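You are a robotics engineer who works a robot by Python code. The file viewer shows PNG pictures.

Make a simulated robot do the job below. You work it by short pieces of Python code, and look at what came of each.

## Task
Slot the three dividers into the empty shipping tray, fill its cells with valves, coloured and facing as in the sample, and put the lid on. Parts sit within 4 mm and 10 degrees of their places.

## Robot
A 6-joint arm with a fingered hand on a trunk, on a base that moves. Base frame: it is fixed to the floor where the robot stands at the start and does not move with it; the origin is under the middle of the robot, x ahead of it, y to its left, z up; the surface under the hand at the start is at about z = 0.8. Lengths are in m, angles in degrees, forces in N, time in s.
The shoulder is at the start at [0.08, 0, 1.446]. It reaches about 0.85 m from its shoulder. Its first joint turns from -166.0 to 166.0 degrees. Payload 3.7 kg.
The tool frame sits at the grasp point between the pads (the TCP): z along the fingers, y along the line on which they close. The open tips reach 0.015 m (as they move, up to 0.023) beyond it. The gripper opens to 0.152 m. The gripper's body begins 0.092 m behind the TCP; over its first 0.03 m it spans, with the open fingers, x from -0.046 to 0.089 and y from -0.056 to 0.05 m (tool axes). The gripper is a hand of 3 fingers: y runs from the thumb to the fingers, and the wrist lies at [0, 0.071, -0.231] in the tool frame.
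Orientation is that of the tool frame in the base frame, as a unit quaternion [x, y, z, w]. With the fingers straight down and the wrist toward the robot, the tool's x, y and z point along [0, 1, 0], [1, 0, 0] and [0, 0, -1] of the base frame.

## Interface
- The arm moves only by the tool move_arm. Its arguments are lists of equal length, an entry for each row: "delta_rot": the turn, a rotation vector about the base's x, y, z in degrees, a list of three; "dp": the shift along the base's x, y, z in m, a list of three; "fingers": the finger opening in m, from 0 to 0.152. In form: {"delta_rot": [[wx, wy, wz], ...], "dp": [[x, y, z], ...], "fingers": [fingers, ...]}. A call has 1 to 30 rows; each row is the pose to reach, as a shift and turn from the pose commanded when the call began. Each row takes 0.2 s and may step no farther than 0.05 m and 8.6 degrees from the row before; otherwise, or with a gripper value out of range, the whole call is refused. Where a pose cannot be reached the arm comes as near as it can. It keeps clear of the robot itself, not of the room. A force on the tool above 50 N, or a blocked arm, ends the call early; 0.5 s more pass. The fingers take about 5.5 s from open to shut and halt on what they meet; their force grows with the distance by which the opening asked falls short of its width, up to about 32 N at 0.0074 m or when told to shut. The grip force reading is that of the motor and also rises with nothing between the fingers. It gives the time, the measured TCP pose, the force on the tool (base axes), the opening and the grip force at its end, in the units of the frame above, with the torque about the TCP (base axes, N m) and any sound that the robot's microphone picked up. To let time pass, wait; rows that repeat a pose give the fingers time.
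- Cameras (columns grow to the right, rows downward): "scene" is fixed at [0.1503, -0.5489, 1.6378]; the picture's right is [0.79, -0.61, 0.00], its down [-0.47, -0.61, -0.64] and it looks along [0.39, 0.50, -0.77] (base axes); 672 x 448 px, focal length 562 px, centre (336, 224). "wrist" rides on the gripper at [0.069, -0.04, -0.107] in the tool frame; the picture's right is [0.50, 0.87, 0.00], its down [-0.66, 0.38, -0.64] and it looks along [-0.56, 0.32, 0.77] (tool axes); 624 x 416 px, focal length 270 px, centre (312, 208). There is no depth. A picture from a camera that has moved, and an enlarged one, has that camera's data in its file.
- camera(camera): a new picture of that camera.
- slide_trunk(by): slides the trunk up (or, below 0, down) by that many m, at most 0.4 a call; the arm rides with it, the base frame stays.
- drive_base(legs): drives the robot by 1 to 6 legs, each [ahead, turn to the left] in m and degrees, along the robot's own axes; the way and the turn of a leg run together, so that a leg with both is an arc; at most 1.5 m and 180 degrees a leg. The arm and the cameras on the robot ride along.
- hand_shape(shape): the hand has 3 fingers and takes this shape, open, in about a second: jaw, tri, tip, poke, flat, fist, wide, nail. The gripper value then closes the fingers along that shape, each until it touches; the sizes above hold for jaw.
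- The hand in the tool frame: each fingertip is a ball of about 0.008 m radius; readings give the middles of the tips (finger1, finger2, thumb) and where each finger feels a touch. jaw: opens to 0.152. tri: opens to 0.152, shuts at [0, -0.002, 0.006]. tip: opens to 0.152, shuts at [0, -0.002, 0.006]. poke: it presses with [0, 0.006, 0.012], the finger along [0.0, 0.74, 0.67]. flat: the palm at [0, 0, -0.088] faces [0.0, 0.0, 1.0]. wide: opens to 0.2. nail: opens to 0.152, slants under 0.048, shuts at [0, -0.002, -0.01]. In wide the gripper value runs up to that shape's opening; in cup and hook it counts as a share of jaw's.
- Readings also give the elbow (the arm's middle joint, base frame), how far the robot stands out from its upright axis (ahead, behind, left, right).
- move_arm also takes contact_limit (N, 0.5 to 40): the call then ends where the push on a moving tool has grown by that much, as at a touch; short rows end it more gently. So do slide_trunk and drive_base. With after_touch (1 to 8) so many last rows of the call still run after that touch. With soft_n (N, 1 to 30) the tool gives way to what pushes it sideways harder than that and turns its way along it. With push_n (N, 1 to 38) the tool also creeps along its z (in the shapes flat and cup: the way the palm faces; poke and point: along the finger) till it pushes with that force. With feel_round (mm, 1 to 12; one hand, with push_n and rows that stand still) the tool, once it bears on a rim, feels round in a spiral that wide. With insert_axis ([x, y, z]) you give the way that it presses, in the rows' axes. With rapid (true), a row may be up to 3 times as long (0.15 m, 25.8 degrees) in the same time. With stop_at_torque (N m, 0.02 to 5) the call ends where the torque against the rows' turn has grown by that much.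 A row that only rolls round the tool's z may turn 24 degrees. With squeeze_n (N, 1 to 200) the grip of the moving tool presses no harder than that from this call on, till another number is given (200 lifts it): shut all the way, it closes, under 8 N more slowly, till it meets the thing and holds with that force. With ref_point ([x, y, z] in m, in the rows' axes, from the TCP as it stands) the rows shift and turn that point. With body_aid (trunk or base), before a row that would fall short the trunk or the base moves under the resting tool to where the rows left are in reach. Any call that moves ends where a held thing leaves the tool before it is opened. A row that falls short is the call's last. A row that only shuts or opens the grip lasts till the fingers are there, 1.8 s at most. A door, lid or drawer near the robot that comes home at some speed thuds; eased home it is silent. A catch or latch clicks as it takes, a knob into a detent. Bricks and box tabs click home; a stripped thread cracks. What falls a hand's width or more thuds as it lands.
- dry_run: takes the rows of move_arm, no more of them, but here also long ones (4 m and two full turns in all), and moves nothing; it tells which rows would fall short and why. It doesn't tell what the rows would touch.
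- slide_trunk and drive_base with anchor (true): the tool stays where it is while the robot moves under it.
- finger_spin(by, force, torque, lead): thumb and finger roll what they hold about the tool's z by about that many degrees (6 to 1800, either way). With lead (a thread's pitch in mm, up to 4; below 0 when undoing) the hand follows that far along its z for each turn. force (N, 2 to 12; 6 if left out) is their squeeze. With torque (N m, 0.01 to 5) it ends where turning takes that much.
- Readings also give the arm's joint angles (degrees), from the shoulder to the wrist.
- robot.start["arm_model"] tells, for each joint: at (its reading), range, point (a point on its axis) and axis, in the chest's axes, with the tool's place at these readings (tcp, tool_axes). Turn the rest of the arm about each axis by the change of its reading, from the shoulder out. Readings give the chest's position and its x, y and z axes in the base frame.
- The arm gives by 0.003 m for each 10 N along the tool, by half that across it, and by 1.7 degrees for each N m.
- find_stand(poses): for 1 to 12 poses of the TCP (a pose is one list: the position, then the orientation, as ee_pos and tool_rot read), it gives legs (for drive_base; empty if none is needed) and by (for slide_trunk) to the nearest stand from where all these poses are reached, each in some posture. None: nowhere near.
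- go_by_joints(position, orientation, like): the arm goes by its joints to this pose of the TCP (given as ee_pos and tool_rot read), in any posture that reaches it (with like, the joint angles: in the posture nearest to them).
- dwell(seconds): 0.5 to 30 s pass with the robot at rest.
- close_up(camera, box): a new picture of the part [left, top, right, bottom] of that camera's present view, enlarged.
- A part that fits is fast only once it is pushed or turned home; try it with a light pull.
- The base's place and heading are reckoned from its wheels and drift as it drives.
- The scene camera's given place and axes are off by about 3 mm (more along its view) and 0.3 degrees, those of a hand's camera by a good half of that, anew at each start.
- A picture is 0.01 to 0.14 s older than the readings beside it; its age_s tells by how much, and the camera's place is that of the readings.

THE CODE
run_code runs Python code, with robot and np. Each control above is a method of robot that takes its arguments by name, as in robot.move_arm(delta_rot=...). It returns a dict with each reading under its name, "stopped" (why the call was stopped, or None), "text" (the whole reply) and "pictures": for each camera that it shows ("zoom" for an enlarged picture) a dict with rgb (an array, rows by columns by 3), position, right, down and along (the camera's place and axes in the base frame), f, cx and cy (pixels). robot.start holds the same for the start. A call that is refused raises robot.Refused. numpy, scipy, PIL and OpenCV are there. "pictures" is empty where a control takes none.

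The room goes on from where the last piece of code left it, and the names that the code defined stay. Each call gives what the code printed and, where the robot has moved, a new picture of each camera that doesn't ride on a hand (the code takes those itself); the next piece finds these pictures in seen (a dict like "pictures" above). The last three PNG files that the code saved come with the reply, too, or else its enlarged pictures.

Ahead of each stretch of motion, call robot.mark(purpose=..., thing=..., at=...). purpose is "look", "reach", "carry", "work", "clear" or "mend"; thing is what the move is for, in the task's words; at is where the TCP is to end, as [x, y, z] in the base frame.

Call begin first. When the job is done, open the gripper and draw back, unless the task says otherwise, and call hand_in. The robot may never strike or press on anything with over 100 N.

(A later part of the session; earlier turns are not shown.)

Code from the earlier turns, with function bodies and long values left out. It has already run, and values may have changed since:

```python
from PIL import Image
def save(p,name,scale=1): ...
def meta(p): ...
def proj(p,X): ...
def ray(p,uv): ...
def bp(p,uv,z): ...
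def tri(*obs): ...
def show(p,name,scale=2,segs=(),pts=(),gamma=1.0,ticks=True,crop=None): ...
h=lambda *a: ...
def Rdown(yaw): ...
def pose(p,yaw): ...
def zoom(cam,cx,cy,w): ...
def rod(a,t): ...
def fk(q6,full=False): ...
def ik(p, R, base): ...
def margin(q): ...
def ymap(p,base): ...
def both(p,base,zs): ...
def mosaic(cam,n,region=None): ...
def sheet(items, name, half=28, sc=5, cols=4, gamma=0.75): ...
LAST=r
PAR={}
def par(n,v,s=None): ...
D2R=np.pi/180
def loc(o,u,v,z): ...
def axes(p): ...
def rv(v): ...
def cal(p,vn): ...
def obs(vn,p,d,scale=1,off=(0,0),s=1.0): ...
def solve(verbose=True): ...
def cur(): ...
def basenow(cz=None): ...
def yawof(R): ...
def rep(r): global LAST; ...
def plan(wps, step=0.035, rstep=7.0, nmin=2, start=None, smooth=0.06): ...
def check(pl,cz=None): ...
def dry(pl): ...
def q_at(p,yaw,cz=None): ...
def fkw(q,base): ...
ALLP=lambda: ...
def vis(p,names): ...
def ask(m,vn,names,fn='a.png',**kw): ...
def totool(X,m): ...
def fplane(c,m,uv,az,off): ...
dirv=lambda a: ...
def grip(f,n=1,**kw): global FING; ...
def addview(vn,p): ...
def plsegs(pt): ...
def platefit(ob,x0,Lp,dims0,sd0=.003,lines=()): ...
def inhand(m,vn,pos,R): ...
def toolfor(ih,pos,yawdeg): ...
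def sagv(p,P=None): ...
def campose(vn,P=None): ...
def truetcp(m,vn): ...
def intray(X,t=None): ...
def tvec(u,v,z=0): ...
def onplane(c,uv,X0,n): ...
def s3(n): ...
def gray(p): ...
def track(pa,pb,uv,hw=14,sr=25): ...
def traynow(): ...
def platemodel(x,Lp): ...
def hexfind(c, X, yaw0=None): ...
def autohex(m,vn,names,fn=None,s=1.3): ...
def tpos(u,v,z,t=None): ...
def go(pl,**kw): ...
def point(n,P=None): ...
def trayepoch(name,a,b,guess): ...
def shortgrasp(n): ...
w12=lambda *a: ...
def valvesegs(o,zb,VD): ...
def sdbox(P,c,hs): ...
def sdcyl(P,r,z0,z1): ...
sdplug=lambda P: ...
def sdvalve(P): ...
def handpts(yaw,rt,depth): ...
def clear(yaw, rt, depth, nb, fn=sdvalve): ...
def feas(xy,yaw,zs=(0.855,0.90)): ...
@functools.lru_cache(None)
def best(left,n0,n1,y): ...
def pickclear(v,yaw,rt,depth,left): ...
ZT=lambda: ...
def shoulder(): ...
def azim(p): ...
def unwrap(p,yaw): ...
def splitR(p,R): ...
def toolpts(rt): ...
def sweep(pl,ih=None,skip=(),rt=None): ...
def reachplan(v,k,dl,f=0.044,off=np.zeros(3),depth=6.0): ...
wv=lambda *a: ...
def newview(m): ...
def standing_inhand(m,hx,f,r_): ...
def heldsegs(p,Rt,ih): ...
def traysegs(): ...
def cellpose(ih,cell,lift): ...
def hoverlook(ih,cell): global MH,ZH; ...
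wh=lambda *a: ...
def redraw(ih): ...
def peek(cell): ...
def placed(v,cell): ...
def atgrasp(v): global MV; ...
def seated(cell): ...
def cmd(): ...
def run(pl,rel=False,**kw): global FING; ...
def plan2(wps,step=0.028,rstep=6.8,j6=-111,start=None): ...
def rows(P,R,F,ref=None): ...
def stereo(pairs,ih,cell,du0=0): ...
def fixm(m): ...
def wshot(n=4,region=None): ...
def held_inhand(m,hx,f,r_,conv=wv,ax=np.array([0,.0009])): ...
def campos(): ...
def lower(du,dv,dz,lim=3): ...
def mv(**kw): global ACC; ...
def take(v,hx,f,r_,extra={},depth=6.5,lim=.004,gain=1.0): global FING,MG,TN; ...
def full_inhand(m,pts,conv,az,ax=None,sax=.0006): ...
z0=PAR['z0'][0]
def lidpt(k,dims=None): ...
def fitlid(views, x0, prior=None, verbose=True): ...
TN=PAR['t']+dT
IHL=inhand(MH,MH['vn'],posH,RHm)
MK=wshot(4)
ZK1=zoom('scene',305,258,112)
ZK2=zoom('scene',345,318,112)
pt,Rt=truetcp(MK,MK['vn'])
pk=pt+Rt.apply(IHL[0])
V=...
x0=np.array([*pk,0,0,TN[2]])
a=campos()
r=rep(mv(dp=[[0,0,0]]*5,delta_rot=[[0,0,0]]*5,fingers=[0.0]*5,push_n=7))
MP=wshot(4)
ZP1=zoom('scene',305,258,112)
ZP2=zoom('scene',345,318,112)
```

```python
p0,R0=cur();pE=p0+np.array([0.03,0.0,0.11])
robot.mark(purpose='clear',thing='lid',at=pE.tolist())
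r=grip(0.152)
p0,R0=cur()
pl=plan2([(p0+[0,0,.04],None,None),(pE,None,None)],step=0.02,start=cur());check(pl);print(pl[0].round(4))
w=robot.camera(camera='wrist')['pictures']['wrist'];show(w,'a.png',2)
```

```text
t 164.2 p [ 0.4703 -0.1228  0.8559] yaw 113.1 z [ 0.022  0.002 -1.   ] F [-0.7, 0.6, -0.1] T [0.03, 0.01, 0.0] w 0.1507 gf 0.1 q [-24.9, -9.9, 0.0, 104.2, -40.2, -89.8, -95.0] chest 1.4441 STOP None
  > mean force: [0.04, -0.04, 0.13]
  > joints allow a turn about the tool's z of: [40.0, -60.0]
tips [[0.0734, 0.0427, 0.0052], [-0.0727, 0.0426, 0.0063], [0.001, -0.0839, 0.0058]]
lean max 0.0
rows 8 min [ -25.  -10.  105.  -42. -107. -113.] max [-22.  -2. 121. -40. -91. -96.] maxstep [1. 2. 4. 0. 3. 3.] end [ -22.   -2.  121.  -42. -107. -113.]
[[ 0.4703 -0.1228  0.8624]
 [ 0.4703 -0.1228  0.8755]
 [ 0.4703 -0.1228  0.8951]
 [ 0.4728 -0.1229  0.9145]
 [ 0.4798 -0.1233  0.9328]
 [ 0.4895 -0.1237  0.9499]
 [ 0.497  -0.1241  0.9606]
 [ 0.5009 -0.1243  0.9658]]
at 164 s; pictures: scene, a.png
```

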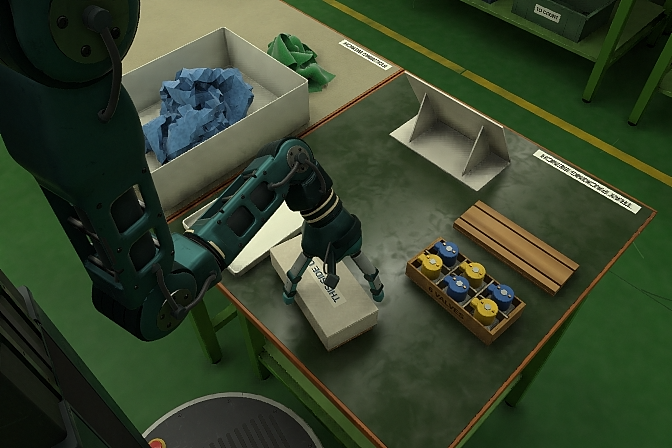

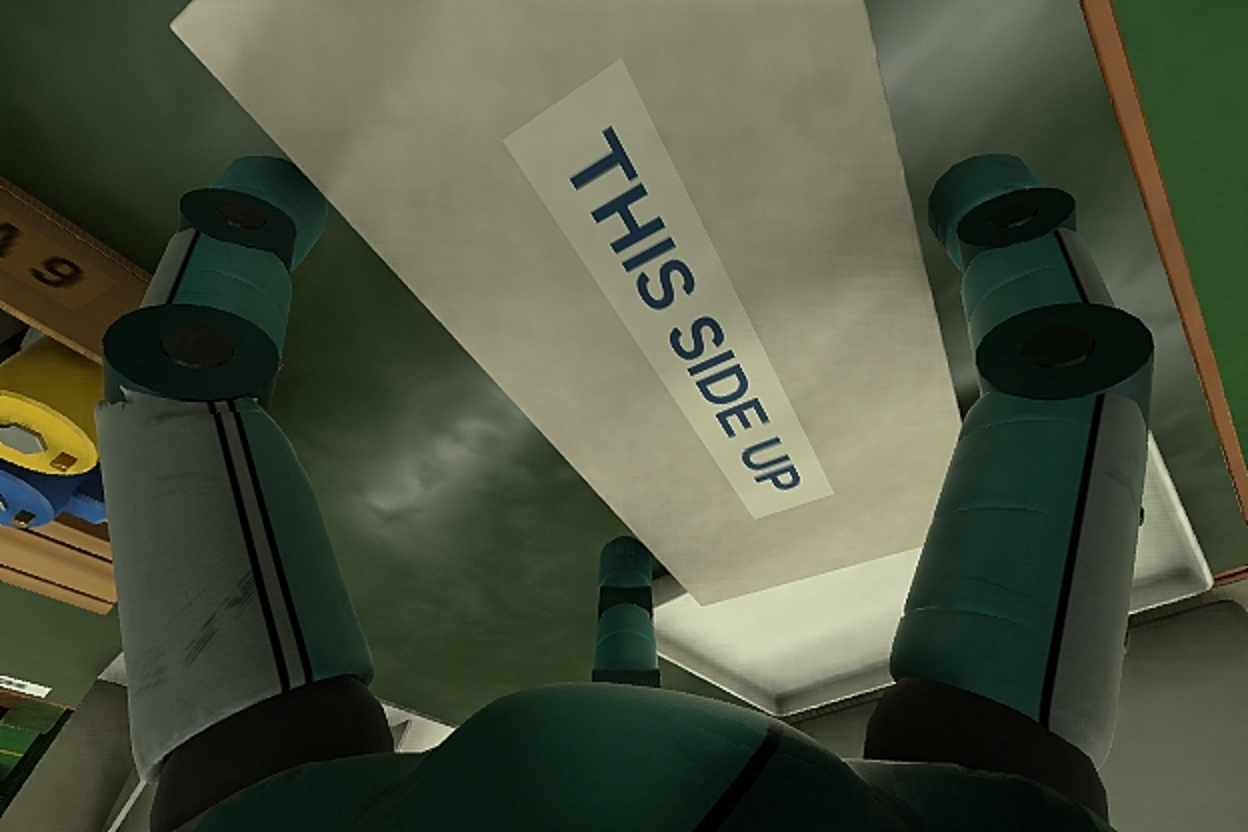

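```python
r=go(pl,rel=True)
ZF1=zoom('scene',305,258,112);ZF2=zoom('scene',345,318,112);MF=wshot(4);cF=newview(MF)
VF=[]
for pa,pb,D in((ZK1,ZF1,V[0][1]),(ZK2,ZF2,V[1][1])):
    E={}
    for k,uv in D.items():
        u2,q=track(pa,pb,h(*uv));print(k,(u2-h(*uv)).round(2),round(q,2),end='; ')
        if q>.85:E[k]=u2*2
    VF.append((cal(pb,'scene'),E,2,1))
print()
x,Rm=fitlid(VF,x0,np.array([.1,.1,5e-4,.02,.02,1]));print(intray(x[:3],TN),(x[5]-TN[2])/D2R)
for k,pa,pb,uv in [('tDb',ZK2,ZF2,(471,858)),('tCb',ZK2,ZF2,(1005,568))]:print(k,track(pa,pb,h(*uv))[0]-h(*uv))
show(zoom('scene',325,285,210),'a.png',2,gamma=.8);show(MF,'b.png',.55)
S0=np.asarray(robot.start['pictures']['scene']['rgb']);S1=np.asarray(robot.camera(camera='scene')['pictures']['scene']['rgb'])
Image.fromarray(np.hstack([S0,S1]).astype(np.uint8)).save('c.png')
```

```text
rows 8 min [ -25.  -10.  105.  -42. -107. -113.] max [-22.  -2. 121. -40. -91. -96.] maxstep [1. 2. 4. 0. 3. 3.] end [ -22.   -2.  121.  -42. -107. -113.]
t 166.2 p [ 0.5007 -0.1259  0.9629] yaw 113.1 z [ 0.022  0.004 -1.   ] F [-0.2, 0.1, 0.6] T [-0.02, 0.0, 0.0] w 0.1512 gf 0.0 q [-22.4, -2.7, 0.0, 120.5, -41.9, -106.2, -112.4] chest 1.4441 STOP None
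  > joints allow a turn about the tool's z of: [10.0, -60.0]
A [-3.97  2.47] 0.99; Ab [-3.95  2.52] 1.0; D [-0.97  0.39] 0.98; C [-2.21 -1.15] 0.99; Db [-0.62  0.21] 0.99; Cb [ -0.1  -20.92] 0.86; s [-2.21  0.2 ] 0.93; r [-2.21  0.07] 0.96; 
pos [ 448.4 -120.8  860.9] ang [ 0.01 -2.01 83.33] sd [0.2  0.25 0.46] [0.14 0.22 0.08] res [-3.4  1.4  1.  -3.  -1.   3.3 -1.  -4.   2.9 -2.4  1.2  9.4  0.7 -1.8 -0.4 -3.2 -0.   0.  -1.3  0.  -1.8  0. ]
[ 0.96  0.67 22.72] 0.45086557509412745
tDb [-0.258 -0.023]
tCb [-0.1218 -1.9811]
at 166 s; pictures: scene, a.png, b.png, c.png
```

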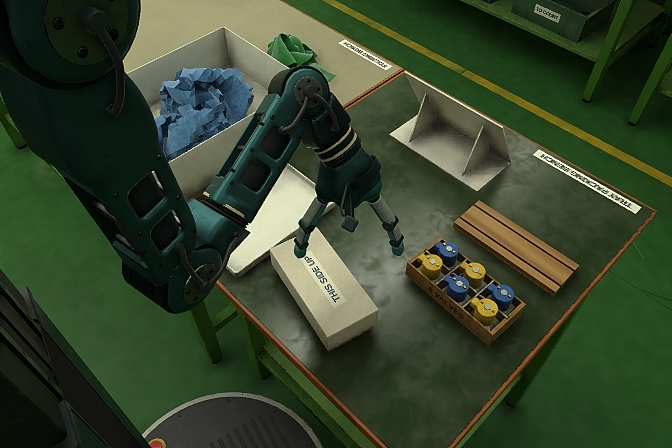

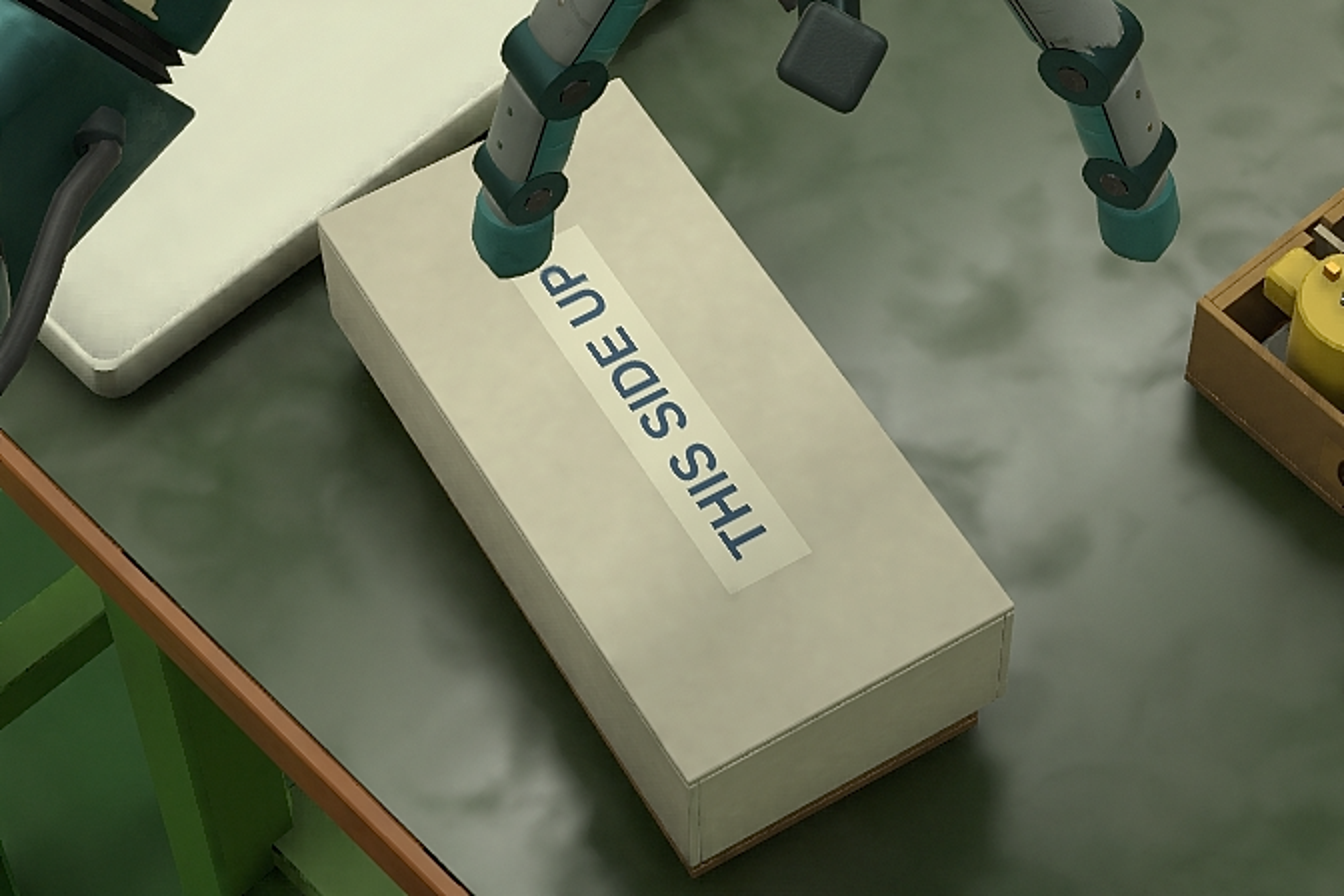

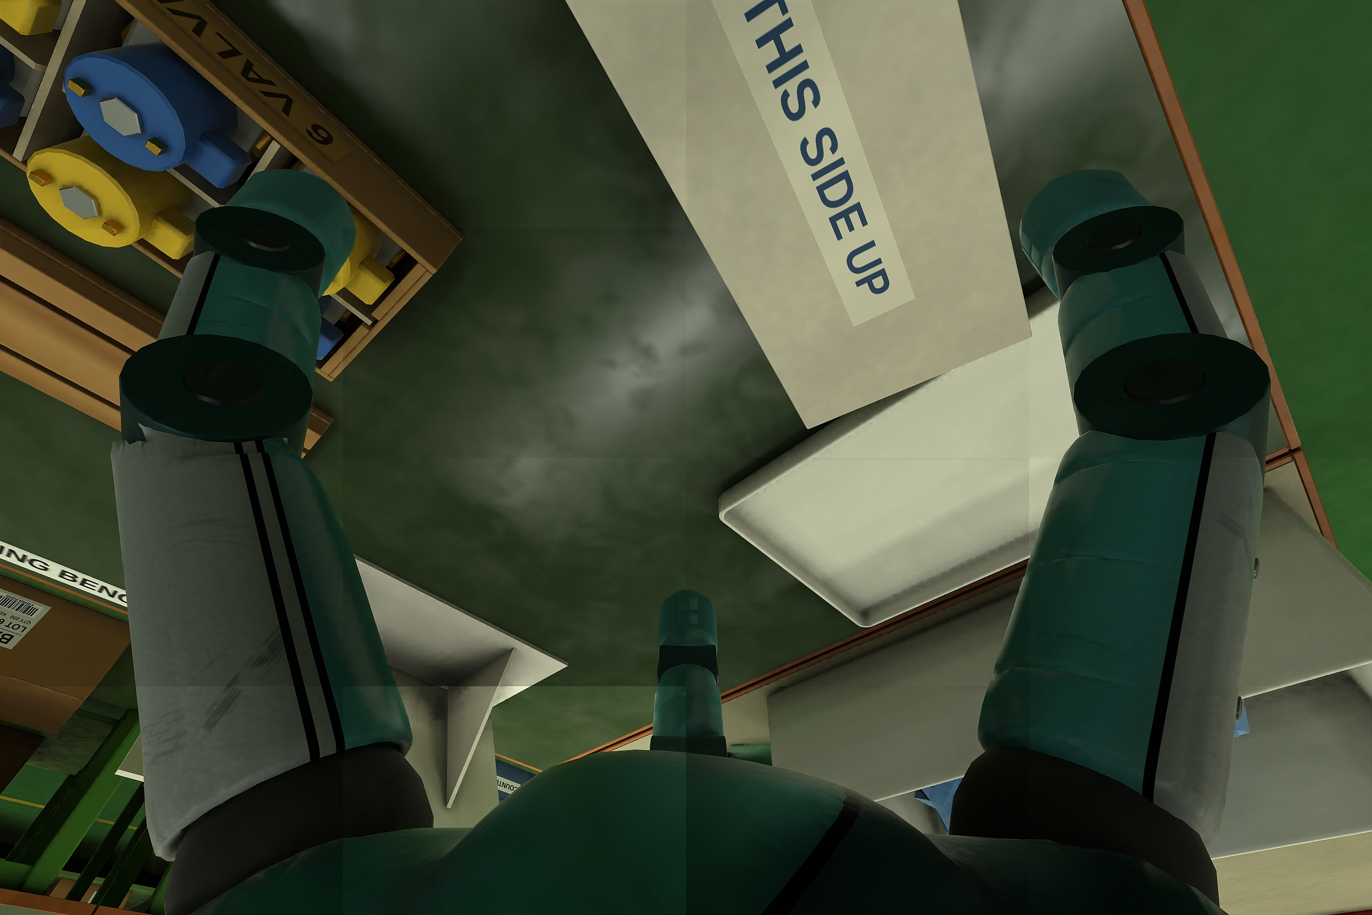

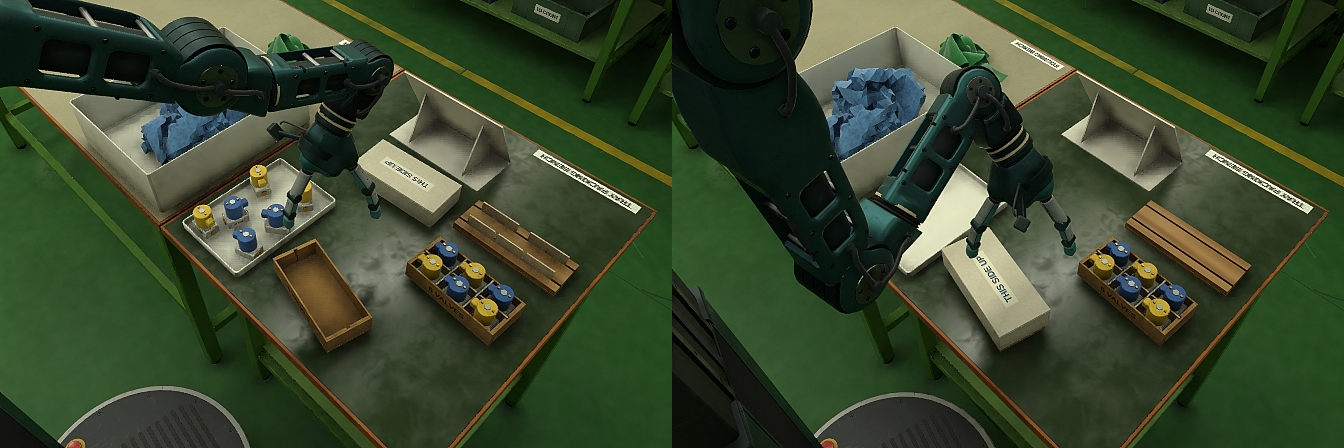

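```python
VF[1][1].pop('Cb')
ZW=zoom('scene',325,285,210)
VV=VF+[(cal(ZW,'scene'),dict(A=(317,216),B=(620,77),C=(1015,604),D=(689,779),q=(579,225),r=(813,551),s=(733,595),Db=(694,868),Cb=(1005,694)),2,1)]
for pr in [None,np.array([.1,.1,5e-4,.02,.02,1])]:
    x,Rm=fitlid(VV,x0,pr);print(intray(x[:3],TN),(x[5]-TN[2])/D2R,[(k,intray(x[:3]+Rm@lidpt(k),TN)) for k in('Ab','Bb','Cb','Db')])
x,Rm=fitlid(VV+[(cF,dict(A=(1032,336),B=(807,430),p=(915,299),q=(854,326)),.55,4)],x0);print(intray(x[:3],TN),(x[5]-TN[2])/D2R)
show(ZF1,'a.png',2,gamma=.8);show(ZF2,'b.png',2,gamma=.8)
```

```text
pos [ 448.8 -121.1  859.9] ang [-0.21 -0.07 83.1 ] sd [0.46 0.65 1.27] [0.17 0.22 0.08] res [-0.7  0.9 -0.2 -0.7 -0.8  1.  -0.1  0.5 -0.9 -1.   1.9 -1.3  0.9 -0.9  0.1  1.8  0.2  0.9  0.1  0.6 -0.6  1.6 -0.2 -0.2  0.8  0.1 -0.  -0.7 -1.4
 -0.8  0.8 -0.5]
[ 0.69  1.13 21.74] 0.2268481086369372 [('Ab', array([ 99.55, -46.54, -22.4 ])), ('Bb', array([ 99.92,  48.15, -22.25])), ('Cb', array([-98.49,  48.93, -21.55])), ('Db', array([-98.86, -45.76, -21.7 ]))]
pos [ 448.3 -121.8  861.3] ang [-0.34 -0.07 83.05] sd [0.19 0.26 0.46] [0.12 0.21 0.07] res [-0.9  0.6 -0.2 -0.6 -1.1  1.   0.4  0.4 -1.  -0.5  1.8 -1.4  1.  -1.  -0.   1.6  0.3  0.7  0.3  0.5 -0.8  1.6 -0.2 -0.3  0.8 -0.  -0.  -0.8 -1.5
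 -0.6  1.2 -0.4 -0.   0.  -0.4 -0.3 -0.1  0. ]
[-0.07  0.72 23.14] 0.18024114183333767 [('Ab', array([ 98.73, -46.85, -21.24])), ('Bb', array([ 99.03,  47.84, -21.06])), ('Cb', array([-99.38,  48.46, -19.91])), ('Db', array([-99.68, -46.23, -20.09]))]
pos [ 448.  -122.2  862.2] ang [-0.34 -0.14 83.07] sd [0.32 0.48 0.91] [0.15 0.21 0.08] res [-1.5  0.3 -0.6 -0.9 -1.3  1.3  0.6  0.2 -1.  -0.3  1.7 -1.4  0.9 -1.2 -0.3  1.5  0.2  0.3  0.4  0.4 -0.9  1.8 -0.3 -0.6  0.8 -0.1 -0.1 -0.8 -1.4
 -0.5  1.3 -0.5 -1.  -1.  -0.3 -1.5 -1.8 -0.7 -0.9 -0.3]
[-0.47  0.44 23.99] 0.19168517152624226
at 166 s; pictures: a.png, b.png
```

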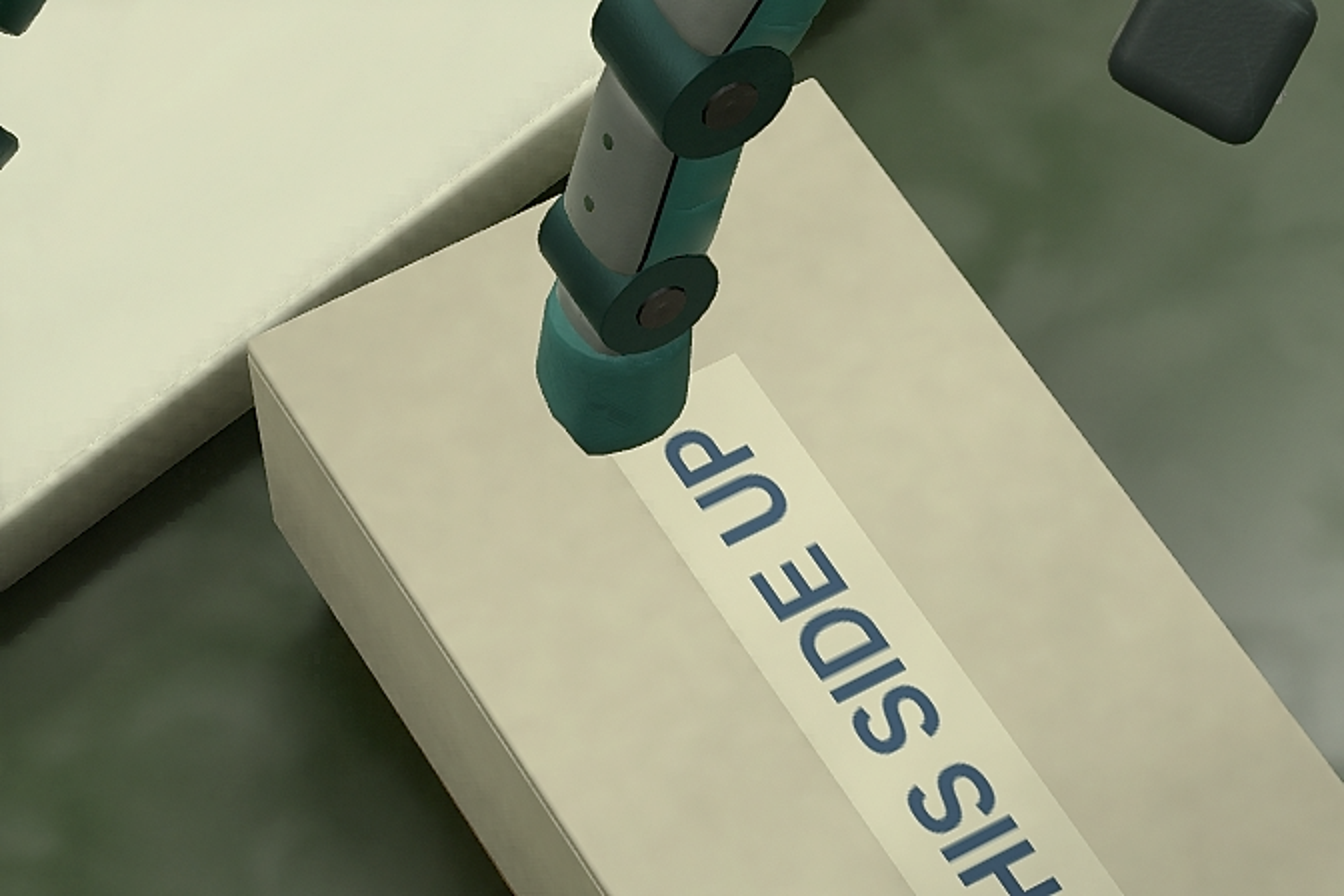

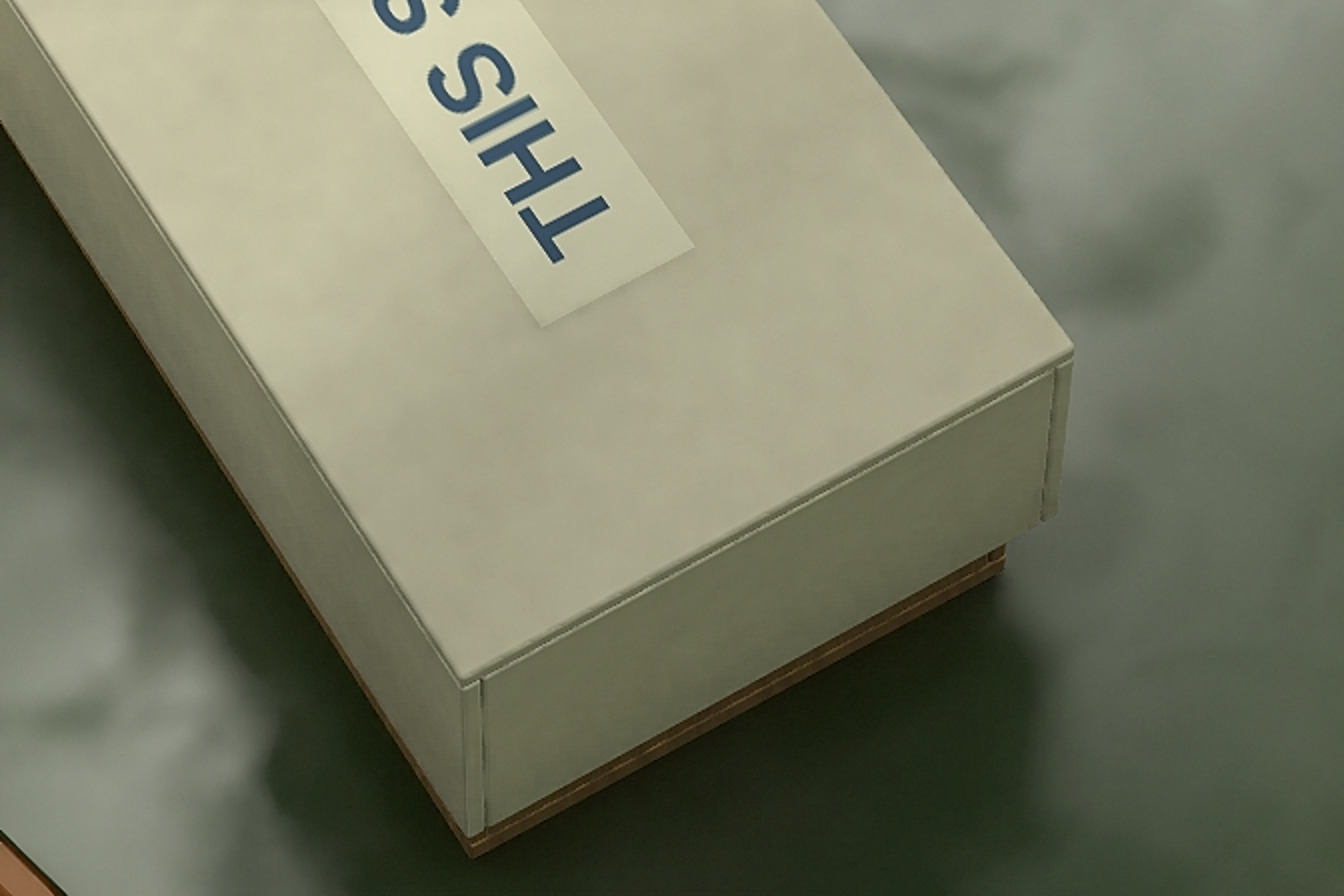

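Request:
hand_in()

```text
Handed in.
```

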